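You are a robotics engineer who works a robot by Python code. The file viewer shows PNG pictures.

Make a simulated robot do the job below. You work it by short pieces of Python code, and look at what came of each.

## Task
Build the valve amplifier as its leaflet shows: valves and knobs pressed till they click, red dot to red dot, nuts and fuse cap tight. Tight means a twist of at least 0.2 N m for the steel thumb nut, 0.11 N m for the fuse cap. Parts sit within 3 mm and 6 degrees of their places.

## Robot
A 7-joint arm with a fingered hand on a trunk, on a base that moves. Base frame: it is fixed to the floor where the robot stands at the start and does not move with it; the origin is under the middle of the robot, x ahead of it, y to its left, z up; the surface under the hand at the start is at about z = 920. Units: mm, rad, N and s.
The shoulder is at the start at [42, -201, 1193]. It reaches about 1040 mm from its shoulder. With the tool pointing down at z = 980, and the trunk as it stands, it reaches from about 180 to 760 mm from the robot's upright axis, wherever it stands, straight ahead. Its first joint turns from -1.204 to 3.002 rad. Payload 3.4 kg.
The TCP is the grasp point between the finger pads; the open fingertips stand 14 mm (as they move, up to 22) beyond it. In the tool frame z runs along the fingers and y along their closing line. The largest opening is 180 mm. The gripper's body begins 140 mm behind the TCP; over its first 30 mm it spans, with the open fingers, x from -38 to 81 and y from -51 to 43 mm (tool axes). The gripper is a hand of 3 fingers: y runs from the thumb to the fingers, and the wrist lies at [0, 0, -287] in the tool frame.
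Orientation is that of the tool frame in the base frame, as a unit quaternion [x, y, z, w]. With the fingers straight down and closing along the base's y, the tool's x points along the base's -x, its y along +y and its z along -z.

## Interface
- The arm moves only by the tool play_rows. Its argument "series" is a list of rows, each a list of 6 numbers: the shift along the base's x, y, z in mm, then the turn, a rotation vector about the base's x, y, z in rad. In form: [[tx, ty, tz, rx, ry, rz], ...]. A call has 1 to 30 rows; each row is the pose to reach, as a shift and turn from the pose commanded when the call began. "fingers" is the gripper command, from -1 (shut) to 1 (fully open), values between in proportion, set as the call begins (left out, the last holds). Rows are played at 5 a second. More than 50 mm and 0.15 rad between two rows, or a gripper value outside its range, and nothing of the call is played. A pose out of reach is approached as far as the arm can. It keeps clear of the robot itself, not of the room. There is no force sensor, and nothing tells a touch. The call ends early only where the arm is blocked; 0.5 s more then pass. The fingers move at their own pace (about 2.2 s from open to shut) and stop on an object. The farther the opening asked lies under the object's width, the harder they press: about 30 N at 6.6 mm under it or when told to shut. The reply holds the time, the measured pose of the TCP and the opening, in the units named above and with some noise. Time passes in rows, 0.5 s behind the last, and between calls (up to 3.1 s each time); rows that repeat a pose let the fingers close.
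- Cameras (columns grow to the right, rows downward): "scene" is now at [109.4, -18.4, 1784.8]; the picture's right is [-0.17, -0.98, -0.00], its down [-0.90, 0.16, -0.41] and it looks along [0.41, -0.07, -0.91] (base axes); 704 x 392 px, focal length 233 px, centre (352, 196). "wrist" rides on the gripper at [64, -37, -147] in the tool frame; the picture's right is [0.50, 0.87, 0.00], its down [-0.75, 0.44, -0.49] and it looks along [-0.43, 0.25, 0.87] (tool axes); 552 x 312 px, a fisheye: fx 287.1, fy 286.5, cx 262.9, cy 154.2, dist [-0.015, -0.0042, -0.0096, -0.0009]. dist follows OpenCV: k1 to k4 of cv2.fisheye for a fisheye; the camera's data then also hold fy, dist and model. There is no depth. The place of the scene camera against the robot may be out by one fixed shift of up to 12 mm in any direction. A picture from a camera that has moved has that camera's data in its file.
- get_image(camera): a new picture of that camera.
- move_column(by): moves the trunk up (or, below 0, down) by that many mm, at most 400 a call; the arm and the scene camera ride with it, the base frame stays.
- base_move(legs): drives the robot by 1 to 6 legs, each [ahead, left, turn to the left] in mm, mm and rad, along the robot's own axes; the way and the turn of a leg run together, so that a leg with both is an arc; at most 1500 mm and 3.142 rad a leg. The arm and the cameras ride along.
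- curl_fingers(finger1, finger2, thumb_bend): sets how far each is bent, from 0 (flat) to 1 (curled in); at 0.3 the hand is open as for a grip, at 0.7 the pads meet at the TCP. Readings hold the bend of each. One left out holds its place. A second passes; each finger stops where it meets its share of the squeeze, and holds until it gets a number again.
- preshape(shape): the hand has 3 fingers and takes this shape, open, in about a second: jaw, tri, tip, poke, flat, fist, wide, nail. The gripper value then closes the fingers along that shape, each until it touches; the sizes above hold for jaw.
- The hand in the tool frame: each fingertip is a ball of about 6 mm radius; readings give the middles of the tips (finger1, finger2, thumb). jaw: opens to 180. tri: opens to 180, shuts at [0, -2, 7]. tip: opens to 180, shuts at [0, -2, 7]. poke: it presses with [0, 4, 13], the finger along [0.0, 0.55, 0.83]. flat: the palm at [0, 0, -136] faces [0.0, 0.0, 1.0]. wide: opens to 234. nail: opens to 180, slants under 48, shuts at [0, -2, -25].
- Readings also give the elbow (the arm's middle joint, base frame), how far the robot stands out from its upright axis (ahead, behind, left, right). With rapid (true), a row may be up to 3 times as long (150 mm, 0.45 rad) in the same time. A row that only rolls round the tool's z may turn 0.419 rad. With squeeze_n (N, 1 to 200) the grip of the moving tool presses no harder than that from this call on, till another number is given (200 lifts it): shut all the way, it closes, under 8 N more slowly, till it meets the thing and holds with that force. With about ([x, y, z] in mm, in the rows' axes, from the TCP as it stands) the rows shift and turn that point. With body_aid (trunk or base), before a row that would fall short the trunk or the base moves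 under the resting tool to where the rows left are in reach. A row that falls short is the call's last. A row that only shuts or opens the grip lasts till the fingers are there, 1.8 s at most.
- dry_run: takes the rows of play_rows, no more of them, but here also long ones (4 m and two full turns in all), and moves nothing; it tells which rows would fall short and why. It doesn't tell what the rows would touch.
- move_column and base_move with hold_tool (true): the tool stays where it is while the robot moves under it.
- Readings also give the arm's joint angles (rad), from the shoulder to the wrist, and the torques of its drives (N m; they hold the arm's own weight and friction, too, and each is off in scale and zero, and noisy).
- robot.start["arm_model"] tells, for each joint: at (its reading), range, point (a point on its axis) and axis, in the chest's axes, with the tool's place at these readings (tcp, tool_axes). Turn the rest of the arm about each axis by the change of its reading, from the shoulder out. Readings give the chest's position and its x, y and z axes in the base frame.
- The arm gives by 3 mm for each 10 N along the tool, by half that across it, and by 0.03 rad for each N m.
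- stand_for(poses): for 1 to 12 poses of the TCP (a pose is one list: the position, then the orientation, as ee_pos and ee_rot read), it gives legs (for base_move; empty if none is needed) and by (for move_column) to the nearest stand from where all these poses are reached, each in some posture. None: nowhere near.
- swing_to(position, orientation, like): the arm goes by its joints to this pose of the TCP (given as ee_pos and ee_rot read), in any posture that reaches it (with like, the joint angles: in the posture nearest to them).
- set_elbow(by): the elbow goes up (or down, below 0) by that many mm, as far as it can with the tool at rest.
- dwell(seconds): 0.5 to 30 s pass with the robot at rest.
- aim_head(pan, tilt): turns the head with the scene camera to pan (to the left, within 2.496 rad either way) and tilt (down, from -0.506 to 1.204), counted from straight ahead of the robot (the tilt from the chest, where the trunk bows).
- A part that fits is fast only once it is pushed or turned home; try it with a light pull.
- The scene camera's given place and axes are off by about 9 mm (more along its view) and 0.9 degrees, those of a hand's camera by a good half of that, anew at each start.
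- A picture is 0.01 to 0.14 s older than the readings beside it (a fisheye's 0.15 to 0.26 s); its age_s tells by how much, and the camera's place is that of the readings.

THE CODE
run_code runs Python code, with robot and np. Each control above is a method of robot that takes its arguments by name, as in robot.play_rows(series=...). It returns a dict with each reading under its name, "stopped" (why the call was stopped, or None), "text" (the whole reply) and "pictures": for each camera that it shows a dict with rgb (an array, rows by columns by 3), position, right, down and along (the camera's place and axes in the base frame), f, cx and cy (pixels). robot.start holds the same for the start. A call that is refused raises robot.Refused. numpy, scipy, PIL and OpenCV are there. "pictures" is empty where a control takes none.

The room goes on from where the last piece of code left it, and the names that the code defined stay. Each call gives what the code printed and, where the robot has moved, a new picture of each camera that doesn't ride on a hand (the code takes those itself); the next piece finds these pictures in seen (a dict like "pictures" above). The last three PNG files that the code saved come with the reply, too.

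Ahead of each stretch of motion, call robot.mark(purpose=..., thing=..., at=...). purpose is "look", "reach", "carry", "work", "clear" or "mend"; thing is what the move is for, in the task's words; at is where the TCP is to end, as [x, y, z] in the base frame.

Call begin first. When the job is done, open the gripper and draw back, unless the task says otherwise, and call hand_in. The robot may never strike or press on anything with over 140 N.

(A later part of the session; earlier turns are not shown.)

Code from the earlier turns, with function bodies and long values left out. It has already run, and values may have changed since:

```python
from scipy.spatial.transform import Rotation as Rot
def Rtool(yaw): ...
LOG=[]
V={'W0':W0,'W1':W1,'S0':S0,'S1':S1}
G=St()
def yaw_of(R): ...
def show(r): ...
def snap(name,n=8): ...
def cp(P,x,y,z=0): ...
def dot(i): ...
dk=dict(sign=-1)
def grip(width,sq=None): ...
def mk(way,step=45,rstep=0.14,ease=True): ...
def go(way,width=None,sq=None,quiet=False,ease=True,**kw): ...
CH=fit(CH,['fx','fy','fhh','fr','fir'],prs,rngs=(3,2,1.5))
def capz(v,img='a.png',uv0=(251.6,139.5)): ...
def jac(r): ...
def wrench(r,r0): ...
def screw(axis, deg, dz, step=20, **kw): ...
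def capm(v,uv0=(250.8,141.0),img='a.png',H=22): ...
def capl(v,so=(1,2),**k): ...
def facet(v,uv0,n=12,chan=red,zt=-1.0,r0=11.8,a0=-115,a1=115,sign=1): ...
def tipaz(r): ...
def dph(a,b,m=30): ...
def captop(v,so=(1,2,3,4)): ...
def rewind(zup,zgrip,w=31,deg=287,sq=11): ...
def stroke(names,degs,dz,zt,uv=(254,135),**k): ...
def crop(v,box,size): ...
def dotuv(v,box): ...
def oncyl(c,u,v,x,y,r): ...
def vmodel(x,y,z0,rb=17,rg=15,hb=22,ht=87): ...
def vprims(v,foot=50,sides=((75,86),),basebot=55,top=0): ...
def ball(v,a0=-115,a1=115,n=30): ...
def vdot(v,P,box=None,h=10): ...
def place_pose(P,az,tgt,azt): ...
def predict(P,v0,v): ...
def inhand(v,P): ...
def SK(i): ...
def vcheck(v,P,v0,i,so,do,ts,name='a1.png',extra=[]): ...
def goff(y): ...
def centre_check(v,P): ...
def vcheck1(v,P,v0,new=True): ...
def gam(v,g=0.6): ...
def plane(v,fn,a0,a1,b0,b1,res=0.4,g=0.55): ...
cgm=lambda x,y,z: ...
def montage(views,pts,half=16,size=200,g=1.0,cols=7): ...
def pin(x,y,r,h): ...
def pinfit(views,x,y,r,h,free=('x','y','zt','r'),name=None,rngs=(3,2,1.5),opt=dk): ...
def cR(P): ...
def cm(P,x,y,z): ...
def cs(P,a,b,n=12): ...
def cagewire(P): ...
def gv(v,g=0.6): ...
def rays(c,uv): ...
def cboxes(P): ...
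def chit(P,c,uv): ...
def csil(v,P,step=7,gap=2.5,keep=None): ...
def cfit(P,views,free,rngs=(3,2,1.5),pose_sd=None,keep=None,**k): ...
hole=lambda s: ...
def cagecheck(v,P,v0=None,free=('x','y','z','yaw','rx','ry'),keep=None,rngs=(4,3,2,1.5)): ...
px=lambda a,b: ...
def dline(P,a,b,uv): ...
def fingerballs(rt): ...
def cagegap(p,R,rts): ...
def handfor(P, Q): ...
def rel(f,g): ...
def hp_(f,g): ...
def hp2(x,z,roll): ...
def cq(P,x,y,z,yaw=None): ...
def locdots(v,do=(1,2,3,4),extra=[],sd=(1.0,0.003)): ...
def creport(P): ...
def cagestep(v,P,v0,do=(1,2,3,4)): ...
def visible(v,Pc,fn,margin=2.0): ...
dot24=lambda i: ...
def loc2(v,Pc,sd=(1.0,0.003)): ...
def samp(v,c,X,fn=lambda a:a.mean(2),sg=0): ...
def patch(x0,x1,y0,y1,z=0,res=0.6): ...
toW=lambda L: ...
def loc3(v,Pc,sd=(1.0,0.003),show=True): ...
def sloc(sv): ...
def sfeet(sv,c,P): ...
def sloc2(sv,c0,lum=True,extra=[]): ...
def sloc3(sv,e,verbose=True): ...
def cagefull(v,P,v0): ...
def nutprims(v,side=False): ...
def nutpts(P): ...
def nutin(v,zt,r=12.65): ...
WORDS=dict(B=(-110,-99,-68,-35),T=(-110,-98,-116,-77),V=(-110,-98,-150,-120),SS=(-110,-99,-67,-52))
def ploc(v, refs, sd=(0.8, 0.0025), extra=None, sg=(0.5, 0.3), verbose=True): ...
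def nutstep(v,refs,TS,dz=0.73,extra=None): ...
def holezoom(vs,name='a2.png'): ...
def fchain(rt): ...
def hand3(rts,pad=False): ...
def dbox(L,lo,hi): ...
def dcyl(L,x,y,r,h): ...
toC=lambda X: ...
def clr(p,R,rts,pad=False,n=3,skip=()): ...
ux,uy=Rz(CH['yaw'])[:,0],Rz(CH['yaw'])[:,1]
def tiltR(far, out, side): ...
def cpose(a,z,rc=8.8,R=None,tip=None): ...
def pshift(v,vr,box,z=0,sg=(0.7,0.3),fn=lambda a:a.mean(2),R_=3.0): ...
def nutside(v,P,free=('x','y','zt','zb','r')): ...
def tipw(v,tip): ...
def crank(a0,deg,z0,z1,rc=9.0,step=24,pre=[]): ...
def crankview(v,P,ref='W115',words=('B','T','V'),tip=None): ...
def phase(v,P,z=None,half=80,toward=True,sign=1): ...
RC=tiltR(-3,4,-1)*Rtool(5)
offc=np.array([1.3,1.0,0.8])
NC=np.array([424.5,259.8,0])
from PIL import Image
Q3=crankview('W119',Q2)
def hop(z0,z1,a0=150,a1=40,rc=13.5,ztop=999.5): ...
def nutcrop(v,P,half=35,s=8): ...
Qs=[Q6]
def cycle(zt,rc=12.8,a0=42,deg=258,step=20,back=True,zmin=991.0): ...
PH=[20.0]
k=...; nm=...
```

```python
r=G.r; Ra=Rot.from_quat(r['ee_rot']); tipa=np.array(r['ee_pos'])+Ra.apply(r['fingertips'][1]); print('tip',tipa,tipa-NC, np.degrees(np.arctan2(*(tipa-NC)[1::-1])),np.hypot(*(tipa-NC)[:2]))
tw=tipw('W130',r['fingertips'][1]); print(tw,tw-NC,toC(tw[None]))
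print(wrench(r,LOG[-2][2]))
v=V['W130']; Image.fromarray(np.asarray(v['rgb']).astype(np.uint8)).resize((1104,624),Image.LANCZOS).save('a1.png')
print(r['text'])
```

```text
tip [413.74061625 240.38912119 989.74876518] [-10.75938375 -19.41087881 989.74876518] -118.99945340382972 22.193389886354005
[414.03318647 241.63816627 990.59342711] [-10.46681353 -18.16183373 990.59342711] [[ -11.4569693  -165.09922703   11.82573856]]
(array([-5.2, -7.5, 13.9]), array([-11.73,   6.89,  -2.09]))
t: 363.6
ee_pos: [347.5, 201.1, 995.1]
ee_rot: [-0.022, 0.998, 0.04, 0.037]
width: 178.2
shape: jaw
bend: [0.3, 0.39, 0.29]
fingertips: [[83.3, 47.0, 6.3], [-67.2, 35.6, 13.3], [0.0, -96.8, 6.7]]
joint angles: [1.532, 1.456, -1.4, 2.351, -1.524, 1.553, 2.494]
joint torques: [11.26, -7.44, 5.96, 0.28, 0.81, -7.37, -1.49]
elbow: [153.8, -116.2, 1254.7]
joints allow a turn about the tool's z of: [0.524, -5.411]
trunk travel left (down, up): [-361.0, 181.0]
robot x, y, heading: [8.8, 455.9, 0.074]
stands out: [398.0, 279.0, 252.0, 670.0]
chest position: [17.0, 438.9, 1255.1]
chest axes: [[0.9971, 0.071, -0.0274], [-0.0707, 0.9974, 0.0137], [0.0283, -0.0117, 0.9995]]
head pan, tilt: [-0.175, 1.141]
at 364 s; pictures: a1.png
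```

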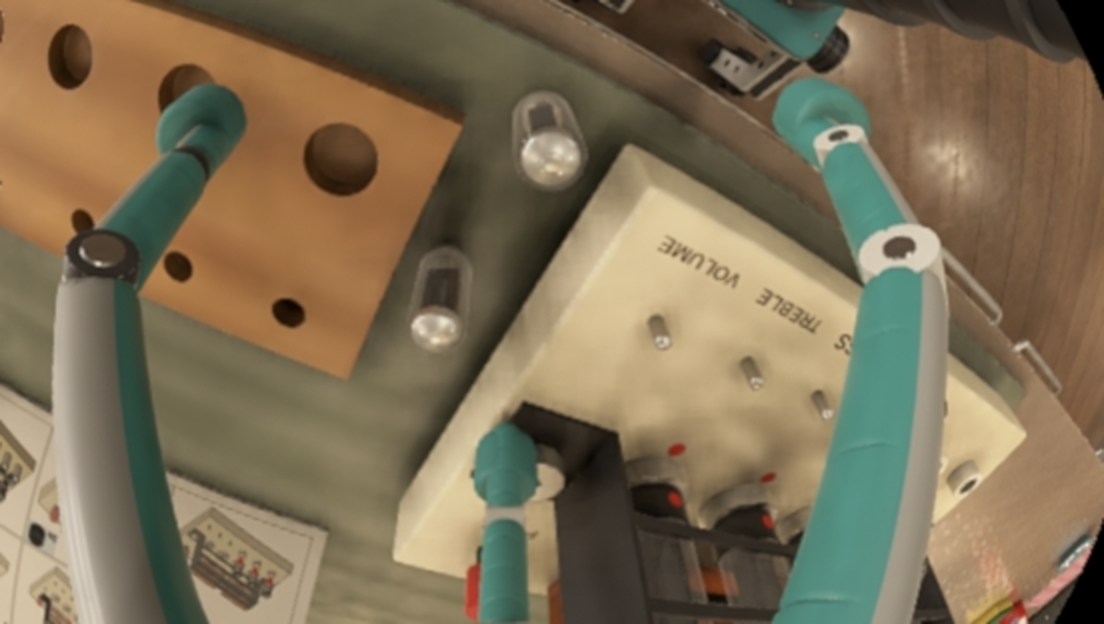

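```python
pe=cpose(-115,1012,24)
robot.mark(purpose='mend',thing='thumb nut',at=[float(x) for x in pe])
way=[(cpose(-119,995,10),RC,8),(cpose(-119,997,25),RC,8),(pe,RC,8)]
for p,R,*_ in way: print(clr(p+offc,R,(96,96,96)))
r=go(way); print(r['fingertips'],r['joint torques'])
Qs.append(crankview('W131',dict(Qs[-1],zt=995.5))); print(phase('W131',Qs[-1]))
v=V['W131']; Image.fromarray(np.asarray(v['rgb']).astype(np.uint8)).resize((1104,624),Image.LANCZOS).save('a2.png')
```

```text
[('feet', 7.4), ('chassis', 9.9), ('cage', 26.3)]
[('feet', 10.4), ('chassis', 11.9), ('sv1', 27.3)]
[('feet', 25.0), ('chassis', 26.9), ('sv1', 33.9)]
t 365.5 pos [333.4, 183.6, 1011.0] err [-0.8  1.9  0.5] yaw 5.1 tilt [2.56 4.24] w 179.8 bend [0.3, 0.29, 0.29] q [ 1.54  1.56 -1.36  2.35 -1.46  1.59  2.36] elb [121.2, -123.9, 1257.4]  
[[83.3, 47.0, 6.3], [-83.7, 49.3, 6.9], [0.0, -96.8, 6.7]] [10.44, 0.17, 4.64, -1.57, 0.62, 0.21, 0.07]
ploc W131 [-0.1188  0.4901 -0.6946 -0.0012 -0.0002  0.0002] res [-0.07 -0.05 -0.05  0.04  0.08 -0.01]
nut top 995.94 inl 33 tip rel [-13.  -21.8  14.9]
(15.3, 0.142, 96)
at 366 s; pictures: scene, a1.png, a2.png
```

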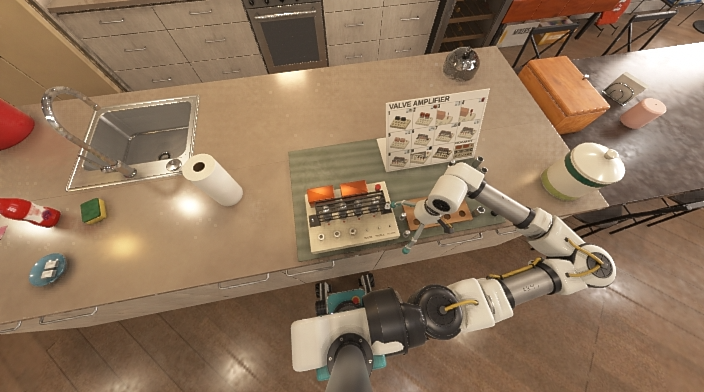

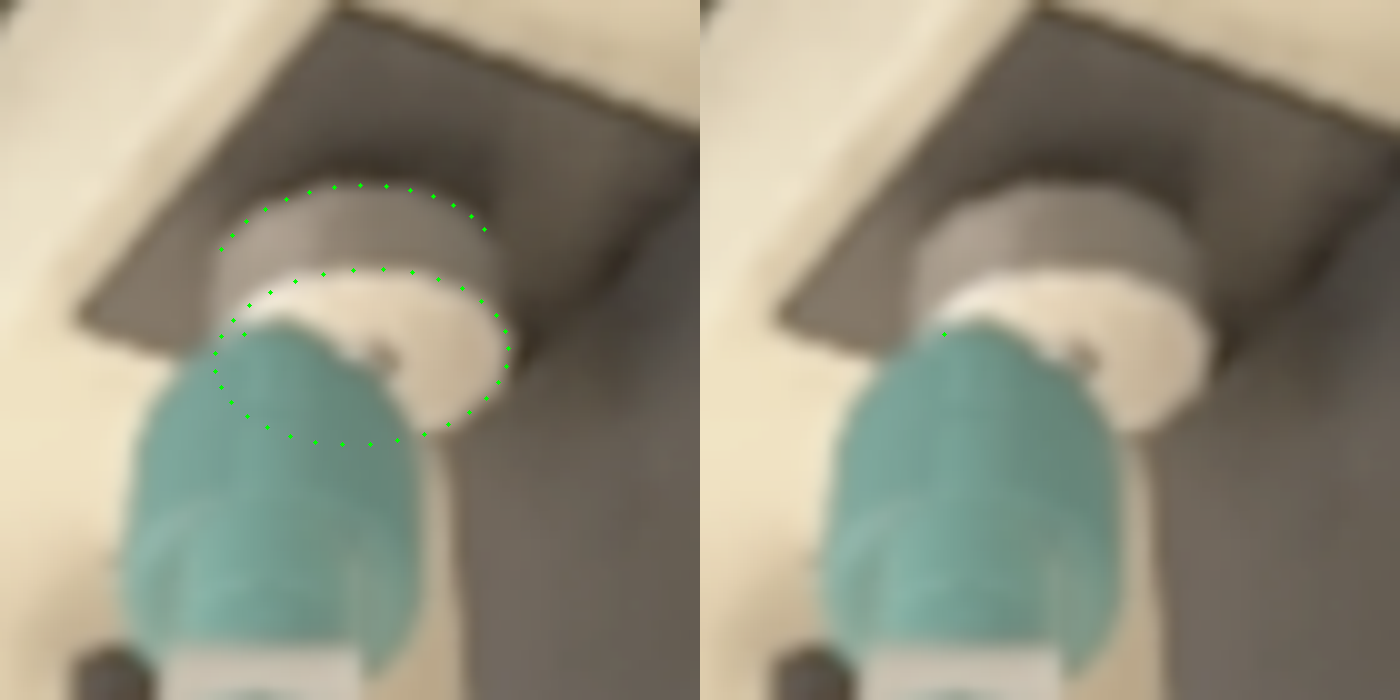

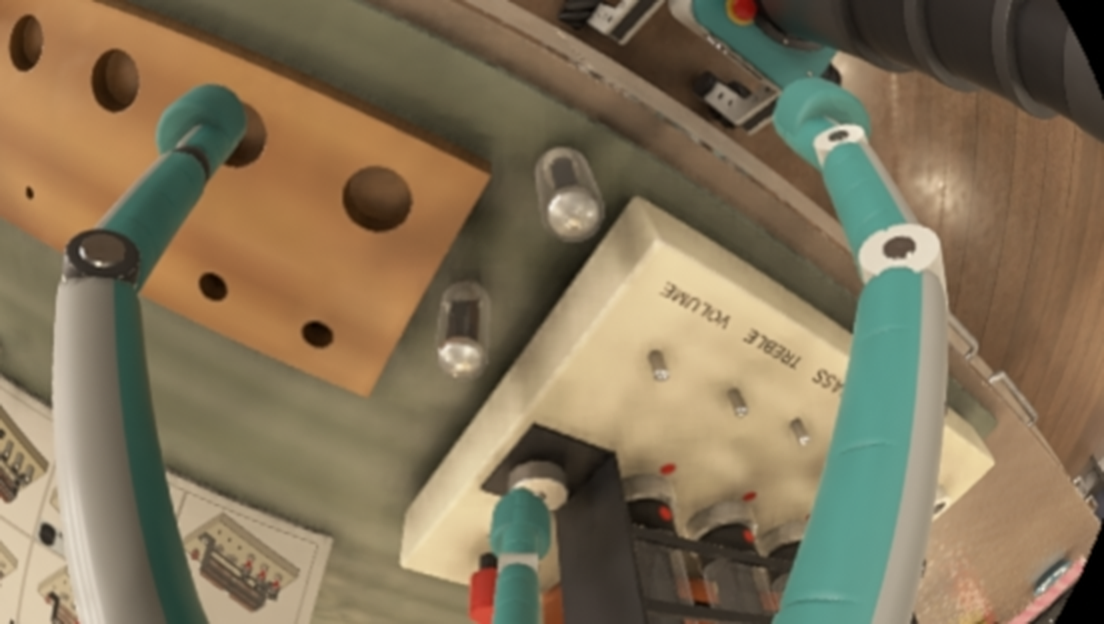

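```python
print(fchain(18.5),fchain(24),fchain(96))
def gpose(N,zc,psi0,out,d,dpsi,side=-1,far=0):
    # tips' plane centre at height zc, hand axis d outward of the nut; whole turned by dpsi about the nut's axis
    R=tiltR(far,out,side)*Rtool(psi0); c=np.array([N[0],N[1],zc])+uy*side*d; p=c-R.apply([0,0,7])
    Z=Rot.from_euler('z',dpsi,degrees=True); a=np.array([N[0],N[1],0]); return a+Z.apply(p-a),Z*R
def rts_for(d,rc=18.5,op=0):
    rf=d*0.5+np.sqrt(rc**2-(d*0.866)**2); return (rf+op,rf+op,rc-d+op)
for out in (0,6,10,14):
  for d in (0,5,9.5):
    s=[]
    for dp in (30,25,20,15,10,5,0,-5,-10,-15,-20,-25,-30):
        p,R=gpose(NC,991.8,5,out,d,dp); s.append(clr(p,R,rts_for(d),skip=('feet','chassis'),n=1)[0][1])
    print(out,d,s, clr(*gpose(NC,991.8,5,out,d,0),rts_for(d),n=3))
```

```text
[(18.5, 7, 6.3), (np.float64(44.61702127659574), np.float64(-23.0), 7.5), (np.float64(57.95744680851064), np.float64(-71.70212765957447), 10), (30, -150, 9)] [(24, 7, 6.3), (np.float64(48.870987654320984), np.float64(-23.482716049382717), 7.5), (np.float64(60.42716049382716), np.float64(-72.73456790123457), 10), (30, -150, 9)] [(96, 7, 6.3), (np.float64(102.0), np.float64(-32.0), 7.5), (np.float64(90.0), np.float64(-85.0), 10), (30, -150, 9)]
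0 0 [-8.0, -6.5, -6.5, -4.4, -1.9, 0.9, 3.3, 0.4, -2.8, -5.5, -6.5, -7.2, -8.0] [('cage', 3.3), ('feet', 4.2), ('chassis', 6.7)]
0 5 [-6.5, -6.2, -3.8, -0.9, 2.2, 5.3, 7.6, 4.5, 1.4, -1.8, -4.9, -6.5, -7.2] [('feet', 4.2), ('chassis', 6.7), ('cage', 7.6)]
0 9.5 [-6.1, -3.2, -0.1, 2.9, 6.0, 9.0, 11.5, 8.4, 5.3, 2.2, -0.9, -4.0, -6.5] [('feet', 4.2), ('chassis', 6.7), ('cage', 11.5)]
6 0 [-7.5, -6.5, -6.0, -3.2, -0.1, 2.7, 5.1, 2.2, -0.9, -4.1, -6.5, -6.5, -8.0] [('feet', 2.9), ('chassis', 4.8), ('cage', 5.1)]
6 5 [-6.5, -5.1, -2.0, 1.1, 4.1, 7.1, 9.5, 6.5, 3.4, 0.3, -2.8, -5.8, -6.5] [('feet', 3.4), ('chassis', 5.3), ('cage', 9.5)]
6 9.5 [-4.1, -1.0, 2.0, 5.1, 8.1, 11.1, 13.5, 10.5, 7.5, 4.4, 1.4, -1.7, -4.6] [('feet', 3.9), ('chassis', 5.8), ('cage', 13.5)]
10 0 [-6.6, -6.5, -4.9, -1.8, 1.2, 4.0, 6.4, 3.6, 0.6, -2.5, -5.4, -6.5, -7.5] [('feet', 1.7), ('chassis', 3.5), ('cage', 6.4)]
10 5 [-6.5, -3.6, -0.5, 2.6, 5.6, 8.4, 10.8, 8.0, 5.0, 1.9, -1.2, -4.2, -6.5] [('feet', 2.5), ('chassis', 4.4), ('cage', 10.8)]
10 9.5 [-2.4, 0.6, 3.6, 6.7, 9.7, 12.5, 14.9, 12.1, 9.1, 6.1, 3.0, -0.0, -3.0] [('feet', 3.3), ('chassis', 5.2), ('cage', 14.9)]
14 0 [-6.5, -5.9, -3.3, -0.3, 2.7, 5.4, 7.7, 5.1, 2.2, -0.8, -3.7, -5.9, -6.5] [('feet', 0.4), ('chassis', 2.3), ('cage', 7.7)]
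14 5 [-4.9, -1.9, 1.1, 4.2, 7.0, 9.7, 12.1, 9.4, 6.6, 3.6, 0.5, -2.4, -5.0] [('feet', 1.6), ('chassis', 3.5), ('cage', 12.1)]
14 9.5 [-0.7, 2.3, 5.3, 8.3, 11.2, 13.9, 16.3, 13.6, 10.8, 7.8, 4.8, 1.7, -1.3] [('feet', 2.6), ('chassis', 4.6), ('cage', 16.3)]
at 366 s; pictures: none, as the robot has not moved
```

```python
N1=np.array([424.7,259.7,0]); D=8.5; OUT=8
for dp in (18,15,12,-10,-13,-16):
    p,R=gpose(N1,992.0,5,OUT,D,dp); print(dp,clr(p,R,rts_for(D),n=2),clr(p,R,(28,28,28),n=2))
p1,R1=gpose(N1,992.0,5,OUT,D,15)
way=[(G.p+[15,5,18],R1),(p1-offc+[-8,-26,30],R1,22),(p1-offc+[0,-3,16],R1,12),(p1-offc,R1,7)]
rows,_,_=mk(way); print(len(rows))
for i,row in enumerate(rows):
    p=G.p+row[:3]+offc; R=Rot.from_rotvec(row[3:])*G.R; t=0.2*(i+1); rt=max(28,96-90/2.2*max(t-0.3,0)); print(i,p.round(0),round(rt),clr(p,R,(rt,rt,rt),n=2))
```

```text
18 [('cage', 3.3), ('feet', 3.4)] [('cage', 2.5), ('feet', 6.4)]
15 [('feet', 3.5), ('cage', 5.1)] [('cage', 4.3), ('feet', 6.4)]
12 [('feet', 3.5), ('chassis', 5.5)] [('cage', 6.1), ('feet', 6.4)]
-10 [('feet', 3.6), ('chassis', 5.5)] [('feet', 6.4), ('cage', 6.5)]
-13 [('feet', 3.5), ('cage', 5.5)] [('cage', 4.7), ('feet', 6.4)]
-16 [('feet', 3.4), ('cage', 3.7)] [('cage', 2.9), ('feet', 6.4)]
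14
0 [ 343.  185. 1020.] 96 [('cage', 27.1), ('feet', 32.7)]
1 [ 351.  188. 1029.] 92 [('cage', 18.3), ('feet', 41.2)]
2 [ 368.  197. 1029.] 84 [('cage', 14.7), ('sv2', 36.5)]
3 [ 385.  206. 1029.] 76 [('cage', 11.0), ('sv2', 32.0)]
4 [ 403.  216. 1029.] 67 [('cage', 9.8), ('sv2', 38.2)]
5 [ 420.  225. 1029.] 59 [('cage', 14.0), ('cap', 31.2)]
6 [ 423.  232. 1024.] 51 [('cage', 11.2), ('cap', 30.8)]
7 [ 425.  240. 1020.] 43 [('cage', 8.4), ('feet', 28.4)]
8 [ 428.  248. 1015.] 35 [('cage', 5.6), ('feet', 23.0)]
9 [ 428.  249. 1010.] 28 [('cage', 5.9), ('feet', 17.0)]
10 [ 428.  250. 1004.] 28 [('cage', 5.1), ('feet', 11.7)]
11 [428. 251. 999.] 28 [('cage', 4.3), ('feet', 6.6)]
12 [428. 251. 999.] 28 [('cage', 4.3), ('feet', 6.4)]
13 [428. 251. 999.] 28 [('cage', 4.3), ('feet', 6.4)]
at 366 s; pictures: none, as the robot has not moved
```

```python
robot.mark(purpose='reach',thing='thumb nut',at=[float(x) for x in p1])
way=[(G.p+[15,3,19],R1),(p1-offc+[-10,-28,31],R1,20),(p1-offc+[0,-4,17],R1,10),(p1-offc,R1,7)]
r=go(way,width=44,sq=26); print(r['fingertips'],r['joint torques'])
snap('W132'); V['W132'].pop('E',None); ploc('W132',[('W115',WORDS[k],0) for k in ('B','T','V')],extra=[(dot(1),dk),(dot(2),dk)])
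for t in r['fingertips']: w=tipw('W132',t); print((w-N1).round(1),np.hypot(*(w-N1)[:2]).round(1),np.degrees(np.arctan2(*(w-N1)[1::-1])).round(0))
v=V['W132']; Image.fromarray(np.asarray(v['rgb']).astype(np.uint8)).resize((1104,624),Image.LANCZOS).save('a2.png')
Image.fromarray(nutcrop('W132',Qs[-1],60,6)).save('a1.png')
```

```text
t 368.7 pos [427.2, 252.1, 999.8] err [0.6 2.3 1.7] yaw 20.1 tilt [-2.95  7.49] w 43.0 bend [0.61, 0.6, 0.61] q [ 1.57  1.2  -1.48  2.04 -1.43  1.57  2.13] elb [243.9, -78.3, 1250.6]  
[[24.2, 13.9, 7.4], [-24.5, 14.2, 6.2], [-0.2, -28.0, 7.0]] [18.14, -0.34, 6.19, -1.37, 0.6, 0.11, 0.2]
ploc W132 [ 0.4291 -2.0078  0.6431  0.     -0.0008  0.0002] res [ 0.03  0.04 -0.01 -0.01 -0.02 -0.07]
[-25.8  -4.  994.1] 26.1 -171.0
[ 19.9  12.9 995.3] 23.7 33.0
[ 11.3 -34.6 988.6] 36.4 -72.0
at 369 s; pictures: scene, a2.png, a1.png
```

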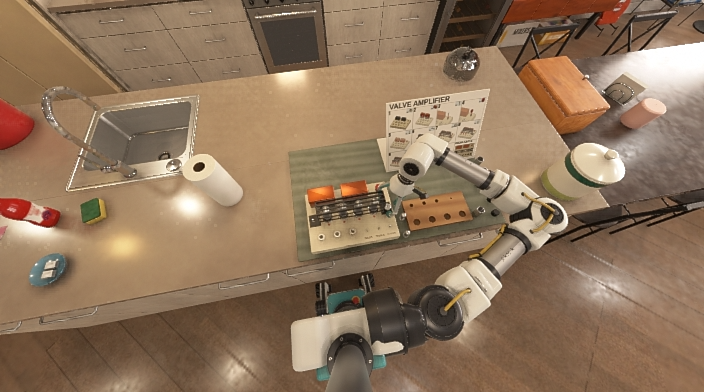

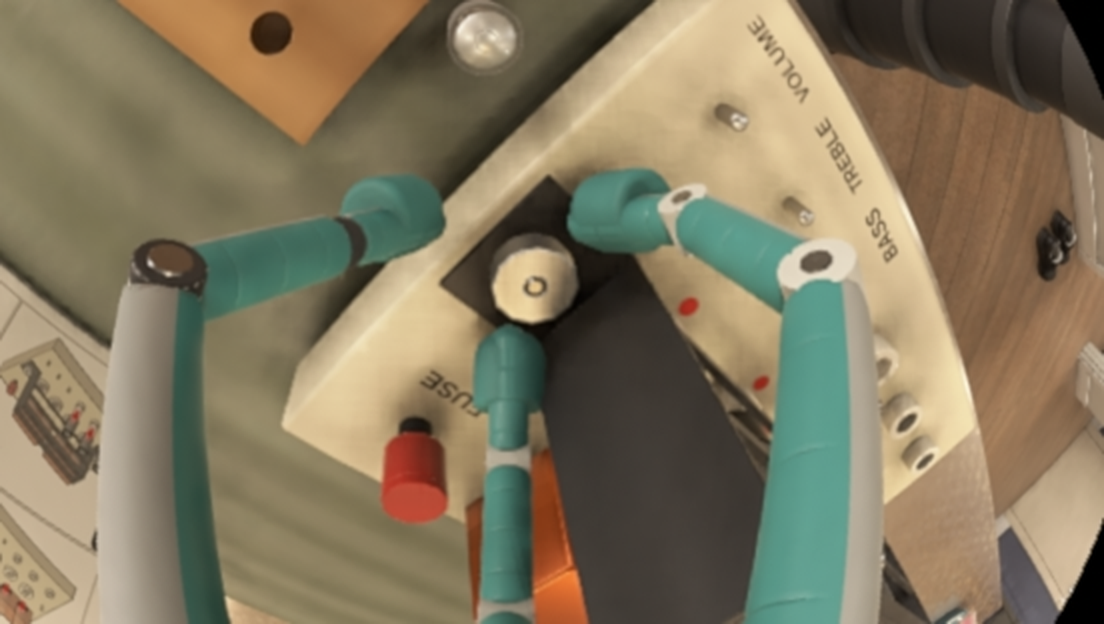

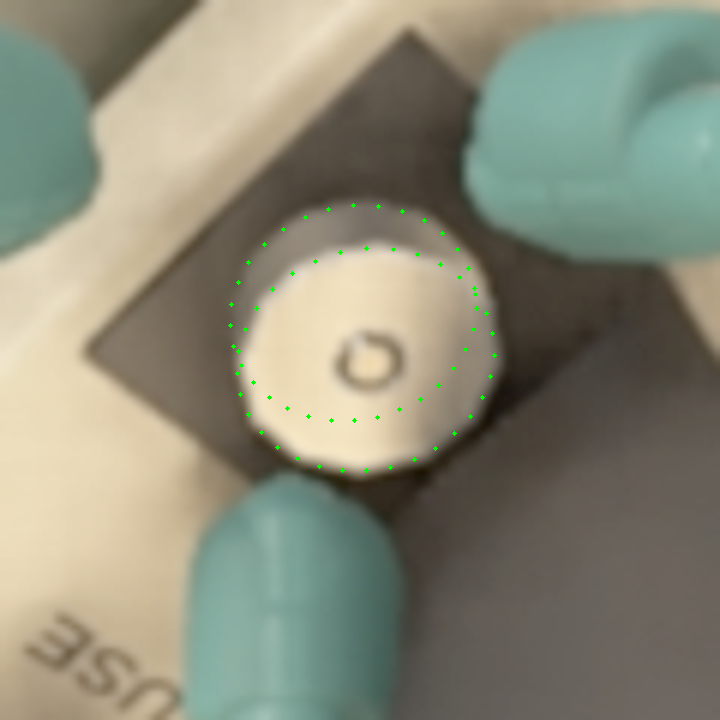

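```python
r=go([(G.p+[0.8,0,-2.0],G.R)],ease=False)
robot.mark(purpose='work',thing='thumb nut',at=[float(x) for x in G.p])
rb=r
r=robot.curl_fingers(finger1=0.72,finger2=0.72,thumb_bend=0.76); G.r=r; show(r); print(r['fingertips'],r['joint torques'],rb['joint torques'])
snap('W133'); V['W133'].pop('E',None); ploc('W133',[('W115',WORDS[k],0) for k in ('B','T','V')],extra=[(dot(1),dk),(dot(2),dk)])
def tipsrel(v,N):
    for t in V[v]['r']['fingertips']: w=tipw(v,t); print((w-N).round(1),np.hypot(*(w-N)[:2]).round(1),np.degrees(np.arctan2(*(w-N)[1::-1])).round(0))
tipsrel('W133',N1)
Image.fromarray(np.hstack([nutcrop(v,Qs[-1],50,7) for v in ('W132','W133')])).save('a1.png')
```

```text
t 369.3 pos [428.1, 251.2, 997.8] err [0.7 1.4 1.7] yaw 20.1 tilt [-2.95  7.49] w 43.0 bend [0.61, 0.6, 0.61] q [ 1.57  1.2  -1.48  2.03 -1.44  1.57  2.12] elb [246.7, -76.0, 1253.8]  
t 370.4 pos [429.3, 247.4, 997.0] err [ 1.9 -2.4  0.9] yaw 20.0 tilt [-3.06  7.47] w 4.7 bend [0.65, 0.67, 0.73] q [ 1.57  1.2  -1.48  2.03 -1.44  1.57  2.12] elb [246.7, -77.8, 1253.4]  
[[16.0, 6.7, 7.5], [-13.2, 3.3, 7.4], [0.1, -3.6, 5.6]] [17.61, -2.91, 5.65, 0.44, 1.25, -0.98, 0.14] [17.67, -0.65, 6.4, -0.92, 0.61, 0.05, 0.1]
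ploc W133 [ 0.4543 -0.4837 -0.504  -0.     -0.0021  0.0022] res [ 0.03  0.01 -0.03  0.01 -0.07 -0.03]
[-13.1 -10.8 991.9] 16.9 -140.0
[ 15.5  -4.  991.6] 16.0 -14.0
[  5.5 -15.2 992.4] 16.1 -70.0
at 370 s; pictures: scene, a1.png
```

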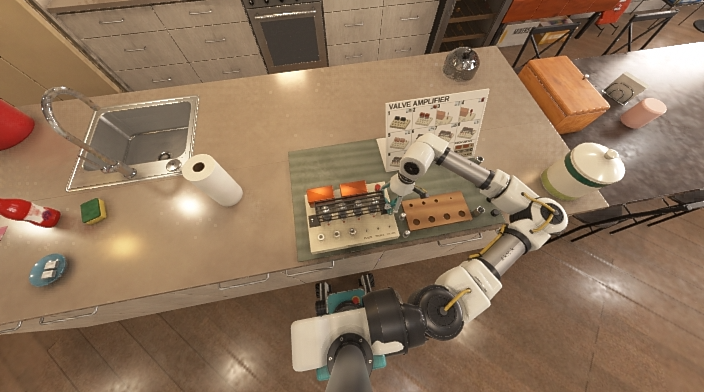

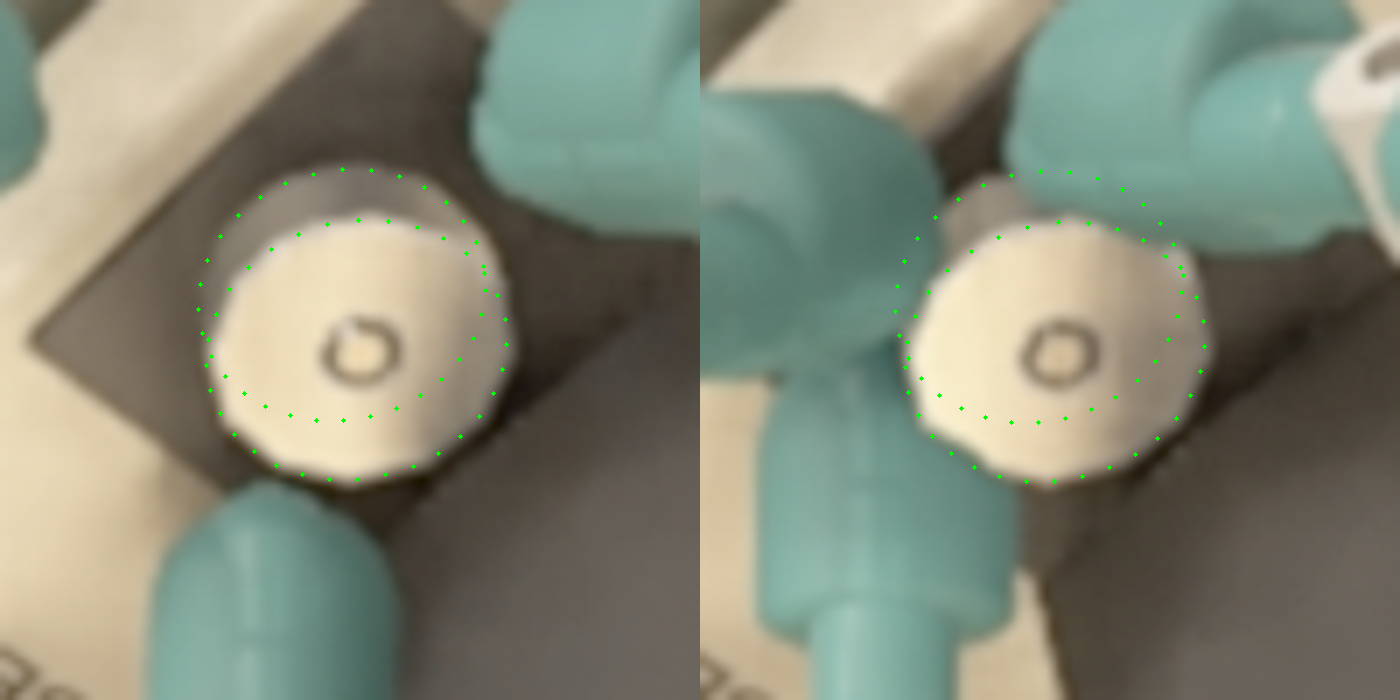

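```python
for out in (8,12,15):
  for d in (0,2,4):
    s=[]
    for dp in (18,15,12,9,6,0,-6,-9,-12,-15):
        p,R=gpose(NC,991.0,5,out,d,dp); s.append(clr(p,R,rts_for(d,16.5),skip=('feet','chassis'),n=1)[0][1])
    p,R=gpose(NC,991.0,5,out,d,0); rt=rts_for(d,16.5)
    print(out,d,s,[round((p+R.apply([x*np.cos(np.radians(a)),x*np.sin(np.radians(a)),7]))[2],1) for x,a in zip(rt,(30,150,270))])
# fuse cap history
for i,(p,R,r) in enumerate(LOG):
    if np.hypot(*(p[:2]-cp(CH,82,-128,0)[:2]))<6 and p[2]<1030: print(i,r['t'],round(yaw_of(R),1),r['width'],r['joint torques'][6],r['fingertips'])
```

```text
8 0 [-4.0, -2.3, -0.6, 1.2, 3.0, 6.0, 2.4, 0.7, -1.0, -2.6] [np.float64(992.1), np.float64(992.1), np.float64(988.7)]
8 2 [-2.3, -0.6, 1.2, 2.9, 4.7, 7.7, 4.2, 2.4, 0.7, -1.0] [np.float64(992.2), np.float64(992.2), np.float64(989.0)]
8 4 [-0.6, 1.2, 2.9, 4.7, 6.5, 9.5, 6.0, 4.2, 2.4, 0.6] [np.float64(992.3), np.float64(992.3), np.float64(989.3)]
12 0 [-2.3, -0.6, 1.1, 2.8, 4.5, 7.5, 4.1, 2.3, 0.6, -1.1] [np.float64(992.7), np.float64(992.7), np.float64(987.6)]
12 2 [-0.6, 1.1, 2.8, 4.5, 6.3, 9.3, 5.8, 4.1, 2.3, 0.6] [np.float64(992.8), np.float64(992.8), np.float64(988.0)]
12 4 [1.1, 2.8, 4.6, 6.3, 8.1, 11.0, 7.6, 5.8, 4.1, 2.4] [np.float64(992.9), np.float64(992.9), np.float64(988.4)]
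15 0 [-1.0, 0.7, 2.3, 4.0, 5.8, 8.6, 5.3, 3.6, 2.0, 0.3] [np.float64(993.1), np.float64(993.1), np.float64(986.7)]
15 2 [0.7, 2.4, 4.1, 5.8, 7.5, 10.3, 7.1, 5.3, 3.6, 2.0] [np.float64(993.3), np.float64(993.3), np.float64(987.2)]
15 4 [2.4, 4.1, 5.8, 7.6, 9.2, 12.1, 8.8, 7.1, 5.4, 3.7] [np.float64(993.3), np.float64(993.3), np.float64(987.8)]
36 71.7 5.0 1.8 0.13 [[8.6, 5.0, 6.4], [-3.4, 3.6, 6.5], [-0.1, -6.3, 6.6]]
37 73.5 5.0 1.9 0.08 [[6.9, 4.0, 6.8], [-6.6, 3.2, 7.0], [-0.1, -6.3, 6.6]]
38 74.6 5.0 24.3 0.11 [[16.4, 9.0, 7.6], [-16.2, 9.2, 8.3], [0.0, -18.2, 7.1]]
48 105.4 -64.0 19.3 0.25 [[12.5, 7.0, 7.5], [-13.7, 8.3, 6.2], [0.0, -14.9, 6.8]]
49 106.3 -64.0 19.5 0.23 [[12.5, 7.0, 7.5], [-14.1, 7.4, 6.1], [0.0, -14.9, 6.8]]
50 107.6 -64.0 20.1 0.06 [[11.5, 5.4, 6.3], [-14.1, 7.4, 6.1], [0.2, -16.1, 6.8]]
51 109.7 -119.0 19.9 0.25 [[12.6, 6.1, 5.7], [-13.5, 8.2, 6.8], [0.2, -14.6, 7.6]]
52 110.8 -119.0 20.0 0.19 [[10.6, 7.6, 6.2], [-15.4, 7.3, 7.0], [0.2, -14.6, 7.6]]
53 111.3 -119.0 20.0 0.1 [[11.2, 5.9, 5.7], [-15.4, 7.3, 7.0], [0.2, -14.6, 7.6]]
54 113.2 -175.0 20.0 0.16 [[11.9, 5.8, 6.8], [-13.7, 8.5, 6.4], [0.2, -14.6, 7.6]]
55 115.6 65.0 20.6 0.4 [[11.5, 5.2, 6.6], [-13.1, 6.6, 7.2], [-0.2, -16.1, 6.9]]
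56 117.5 -17.0 20.6 0.22 [[12.1, 6.0, 6.9], [-13.2, 6.3, 7.7], [0.8, -16.0, 6.2]]
57 119.0 -17.0 31.6 0.14 [[19.3, 9.4, 6.7], [-19.0, 10.3, 7.8], [-0.8, -20.7, 6.1]]
58 119.7 -17.0 32.7 0.08 [[18.8, 11.0, 6.5], [-19.3, 10.4, 6.5], [0.2, -22.1, 6.0]]
59 122.9 -90.0 31.7 0.16 [[18.8, 11.0, 6.5], [-19.3, 11.5, 7.8], [0.2, -22.1, 6.0]]
60 123.5 -90.0 31.7 0.17 [[18.8, 11.0, 6.5], [-19.3, 11.5, 7.8], [0.2, -22.1, 6.0]]
61 124.8 -90.0 17.6 0.16 [[13.3, 6.8, 6.7], [-13.4, 7.1, 6.7], [0.4, -14.8, 6.8]]
62 127.5 125.0 18.6 0.2 [[12.2, 6.8, 6.5], [-14.2, 7.8, 6.4], [-0.1, -14.3, 6.0]]
63 129.3 57.0 18.6 0.26 [[12.9, 7.3, 7.9], [-13.7, 7.1, 7.2], [-0.1, -14.3, 6.0]]
64 131.2 -17.0 18.6 0.18 [[12.9, 7.3, 7.9], [-13.7, 7.5, 7.7], [-0.1, -14.3, 6.0]]
65 132.5 -17.0 29.8 0.06 [[19.1, 11.3, 6.7], [-19.5, 11.4, 6.9], [-0.3, -21.1, 8.1]]
66 133.2 -17.0 29.6 0.05 [[19.1, 11.3, 6.7], [-19.5, 11.4, 6.9], [-0.3, -21.1, 8.1]]
67 136.4 -90.0 30.0 0.14 [[19.1, 11.3, 6.7], [-19.8, 9.7, 7.5], [-0.3, -21.1, 8.1]]
68 137.0 -90.0 30.0 0.09 [[19.1, 11.3, 6.7], [-19.8, 9.7, 7.5], [-0.3, -21.1, 8.1]]
69 138.3 -90.0 18.0 0.19 [[13.3, 8.2, 7.2], [-13.6, 8.0, 7.0], [-0.2, -13.7, 7.3]]
70 140.6 166.0 18.2 0.21 [[13.9, 7.1, 7.3], [-12.8, 8.0, 7.3], [-0.2, -13.7, 7.3]]
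71 142.5 124.0 18.8 0.3 [[12.8, 6.8, 7.3], [-12.9, 6.9, 6.9], [-0.2, -13.7, 7.3]]
72 144.5 54.0 18.8 0.14 [[12.8, 6.8, 7.3], [-12.5, 8.2, 6.8], [-0.2, -13.7, 7.3]]
73 146.5 -17.0 18.8 0.21 [[12.8, 6.8, 7.3], [-12.5, 8.2, 6.8], [-0.2, -13.7, 7.3]]
74 147.8 -17.0 31.7 0.1 [[19.2, 10.7, 7.8], [-19.1, 11.2, 6.9], [-0.3, -20.7, 7.1]]
75 148.5 -17.0 32.5 0.05 [[19.2, 10.7, 7.8], [-19.1, 11.2, 6.9], [0.2, -22.4, 6.2]]
76 151.9 -90.0 32.5 0.21 [[19.2, 10.7, 7.8], [-19.1, 11.2, 6.9], [0.2, -22.4, 6.2]]
77 152.6 -90.0 32.5 0.15 [[19.2, 10.7, 7.8], [-19.1, 11.2, 6.9], [0.2, -22.4, 6.2]]
78 154.1 -90.0 20.0 0.2 [[16.1, 8.4, 7.0], [-13.5, 7.9, 7.0], [0.6, -14.1, 6.9]]
79 156.5 166.0 20.5 0.16 [[14.3, 7.5, 7.2], [-13.4, 6.7, 6.9], [-0.3, -15.0, 7.1]]
80 158.9 62.0 20.5 0.43 [[12.8, 7.0, 6.0], [-12.7, 6.5, 6.7], [0.0, -16.0, 6.8]]
81 160.9 -17.0 21.0 0.34 [[14.5, 3.2, 6.7], [-12.9, 7.9, 7.3], [0.2, -12.5, 5.5]]
82 162.1 -17.0 28.6 0.05 [[18.5, 4.7, 7.2], [-16.6, 10.1, 7.3], [0.3, -17.8, 5.9]]
83 163.7 28.0 26.3 0.22 [[19.0, 6.4, 6.5], [-16.8, 9.5, 7.7], [0.3, -17.8, 5.9]]
84 165.4 28.0 22.2 0.19 [[12.8, 6.9, 5.9], [-12.6, 7.5, 7.5], [-0.5, -15.5, 5.7]]
85 166.8 8.0 22.1 0.5 [[13.9, 4.8, 6.1], [-10.4, 10.7, 7.1], [-0.5, -15.5, 5.7]]
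86 168.6 -12.0 21.5 0.58 [[11.4, 4.2, 6.1], [-9.0, 12.1, 7.4], [-0.5, -15.5, 5.7]]
87 170.7 -12.0 27.9 0.16 [[15.0, 7.8, 5.8], [-11.7, 13.6, 7.1], [0.0, -18.3, 5.4]]
at 370 s; pictures: none, as the robot has not moved
```

```python
OUT=12; D=3.0; off2=np.array([1.0,0.5,1.4])
p1,R1=gpose(N1,991.3,5,OUT,D,12); print(p1,clr(p1,R1,(23,23,23)))
robot.mark(purpose='mend',thing='thumb nut',at=[float(x) for x in p1])
r=go([(G.p+[0,0,0.2],G.R),(G.p+[0,0.3,0.6],G.R),(p1-off2,R1,3)],width=34,sq=27,ease=False); rb=r
snap('W134'); V['W134'].pop('E',None); ploc('W134',[('W115',WORDS[k],0) for k in ('B','T','V')],extra=[(dot(1),dk),(dot(2),dk)]); tipsrel('W134',N1)
Image.fromarray(nutcrop('W134',Qs[-1],60,6)).save('a1.png'); print(r['joint torques'])
```

```text
[426.00338321 255.43952825 998.14703321] [('chassis', 2.0), ('cage', 2.9), ('feet', 5.0)]
t 372.6 pos [426.6, 256.4, 998.0] err [1.6 1.5 1.3] yaw 17.0 tilt [-3.65 11.33] w 34.9 bend [0.62, 0.62, 0.62] q [ 1.55  1.24 -1.47  2.02 -1.39  1.52  2.13] elb [236.1, -85.3, 1249.0]  
ploc W134 [-0.6316 -1.0839  0.8439 -0.0003  0.0001  0.0009] res [-0.    0.02 -0.02 -0.03  0.01 -0.06]
[-22.5   2.  994.2] 22.6 175.0
[ 15.8  13.5 994.2] 20.8 41.0
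[  7.1 -25.5 986.8] 26.5 -74.0
[17.26, 0.17, 6.06, -1.15, 0.65, -0.04, 0.1]
at 373 s; pictures: scene, a1.png
```

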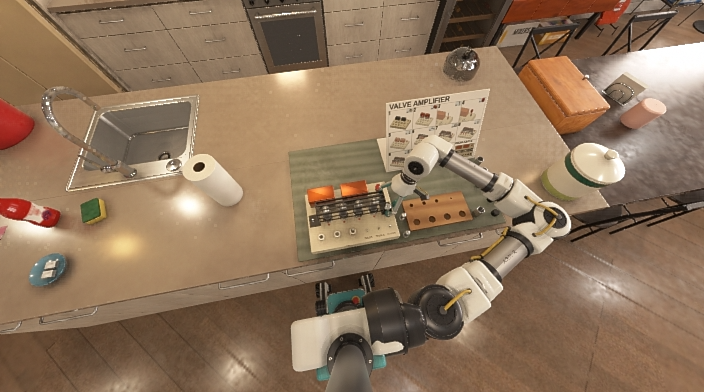

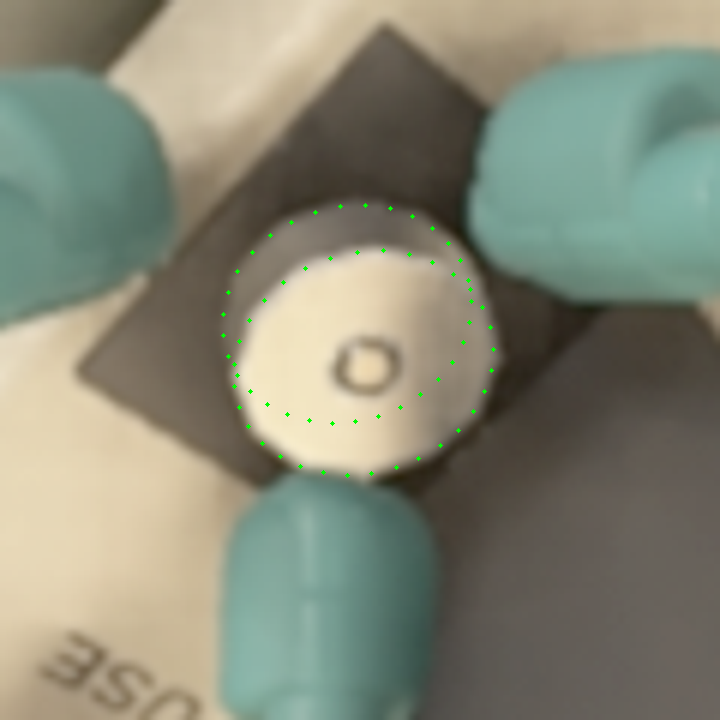

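```python
robot.mark(purpose='work',thing='thumb nut',at=[float(x) for x in G.p])
r=grip(6,27); rg=r; print(r['fingertips'],r['joint torques'])
def look(v,N=N1,ref='W115',words=('B','T','V')):
    snap(v); V[v].pop('E',None); ploc(v,[(ref,WORDS[k],0) for k in words],extra=[(dot(1),dk),(dot(2),dk)]); tipsrel(v,N)
look('W135'); print(phase('W135',Qs[-1],z=Qs[-1]['zt'],half=179))
Image.fromarray(np.hstack([nutcrop(v,Qs[-1],50,7) for v in ('W134','W135')])).save('a1.png')
```

```text
t 377.9 pos [427.2, 253.8, 996.6] err [ 2.2 -1.1 -0.1] yaw 16.8 tilt [-3.56 10.89] w 25.6 bend [0.65, 0.66, 0.64] q [ 1.55  1.23 -1.47  2.03 -1.4   1.52  2.14] elb [236.2, -83.4, 1252.2]  
[[15.4, 9.6, 7.3], [-13.9, 8.2, 7.2], [0.1, -19.3, 7.2]] [18.11, -1.08, 6.35, 0.99, 1.4, -0.54, 0.05]
ploc W135 [ 0.1241 -0.6046 -0.6666 -0.0005 -0.0004  0.0006] res [ 0.03  0.02 -0.03  0.03 -0.04 -0.03]
[-16.6  -0.1 992.4] 16.6 -180.0
[ 11.9   7.1 992.2] 13.9 31.0
[  6.3 -22.7 986.7] 23.6 -74.0
(17.2, 0.154, 135)
at 382 s; pictures: scene, a1.png
```

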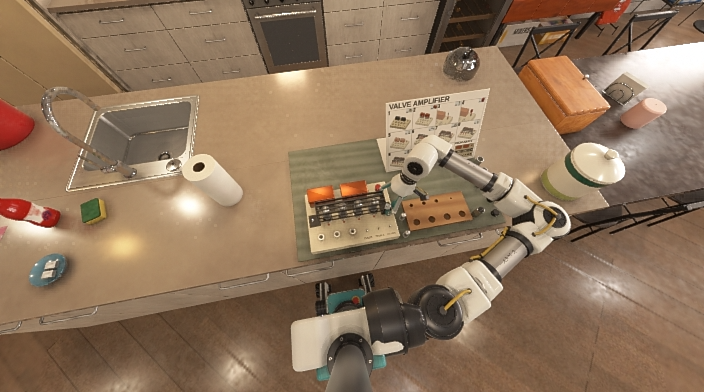

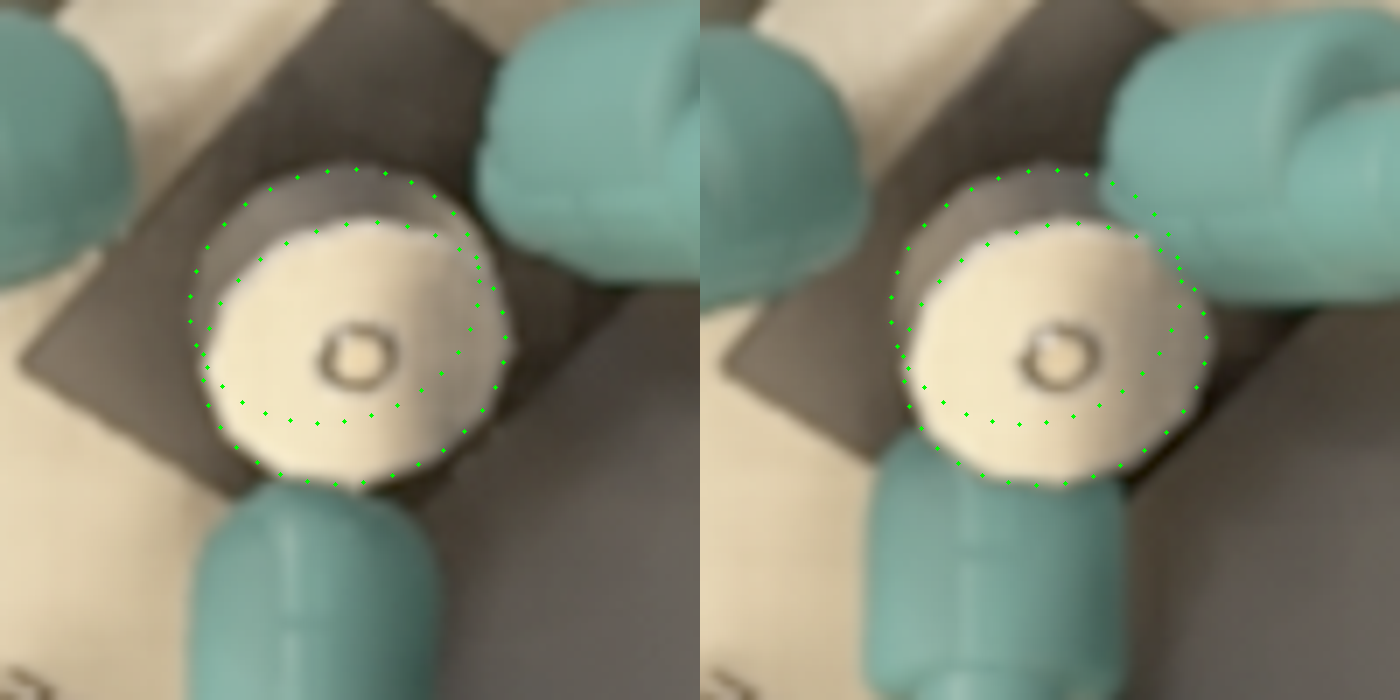

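```python
OUT=9; D=2.5; off2=np.array([1.0,0.3,0.8])
p1,R1=gpose(N1,993.0,5,OUT,D,11); print(p1,clr(p1,R1,(23,23,23)))
robot.mark(purpose='mend',thing='thumb nut',at=[float(x) for x in p1])
r=go([(G.p+[0,0,0.2],G.R),(G.p+[0,0,0.5],G.R),(p1-off2,R1,3)],width=33,sq=27,ease=False); rb=r; print(r['joint torques'])
look('W136')
Image.fromarray(nutcrop('W136',Qs[-1],60,6)).save('a1.png')
```

```text
[425.69154054 256.24440035 999.91381838] [('cage', 2.1), ('chassis', 4.7), ('feet', 6.4)]
t 383.8 pos [424.9, 257.0, 998.5] err [ 0.2  1.1 -0.6] yaw 16.0 tilt [-2.36  8.55] w 32.2 bend [0.63, 0.63, 0.62] q [ 1.57  1.21 -1.47  2.05 -1.43  1.55  2.21] elb [243.0, -77.0, 1252.0]  
[18.89, -0.71, 6.21, -0.11, 0.61, 0.14, 0.15]
ploc W136 [ 0.141  -0.1015 -0.5119  0.0001  0.0001  0.0013] res [ 0.06  0.05 -0.03 -0.   -0.05  0.  ]
[-22.1   2.4 995.7] 22.2 174.0
[ 16.5  13.9 994.2] 21.6 40.0
[  6.3 -22.5 990.2] 23.4 -74.0
at 384 s; pictures: scene, a1.png
```

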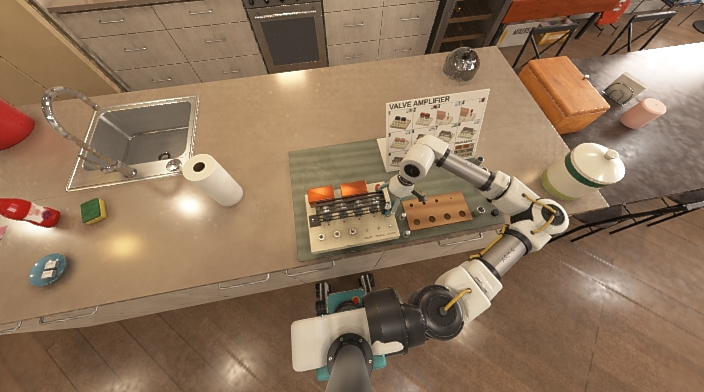

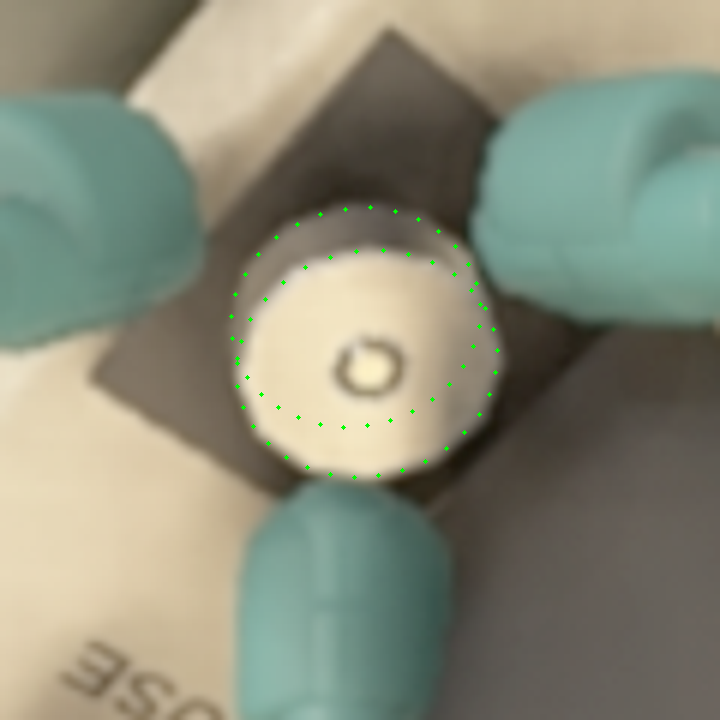

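```python
robot.mark(purpose='work',thing='thumb nut',at=[float(x) for x in G.p])
r=grip(6,27); rg=r; print(r['fingertips'],r['joint torques'])
look('W137'); print(phase('W137',Qs[-1],z=Qs[-1]['zt'],half=179))
Image.fromarray(np.hstack([nutcrop(v,Qs[-1],50,7) for v in ('W136','W137')])).save('a1.png')
```

```text
t 385.0 pos [426.4, 257.1, 999.2] err [1.7 1.2 0.1] yaw 16.0 tilt [-2.36  8.55] w 21.7 bend [0.65, 0.66, 0.65] q [ 1.57  1.21 -1.47  2.05 -1.43  1.55  2.2 ] elb [243.0, -77.0, 1252.0]  
[[14.6, 8.4, 6.6], [-12.6, 6.7, 6.1], [0.1, -13.4, 5.1]] [18.24, -0.49, 6.25, 0.35, 1.23, 0.46, 0.24]
ploc W137 [ 0.1407 -0.5487  0.3582  0.0007 -0.0013  0.0014] res [-0.    0.04 -0.02  0.   -0.04 -0.07]
[-15.6   1.9 993.9] 15.8 173.0
[ 11.    7.7 994.3] 13.4 35.0
[  4.3 -15.  992.1] 15.6 -74.0
(17.1, 0.163, 126)
at 385 s; pictures: scene, a1.png
```

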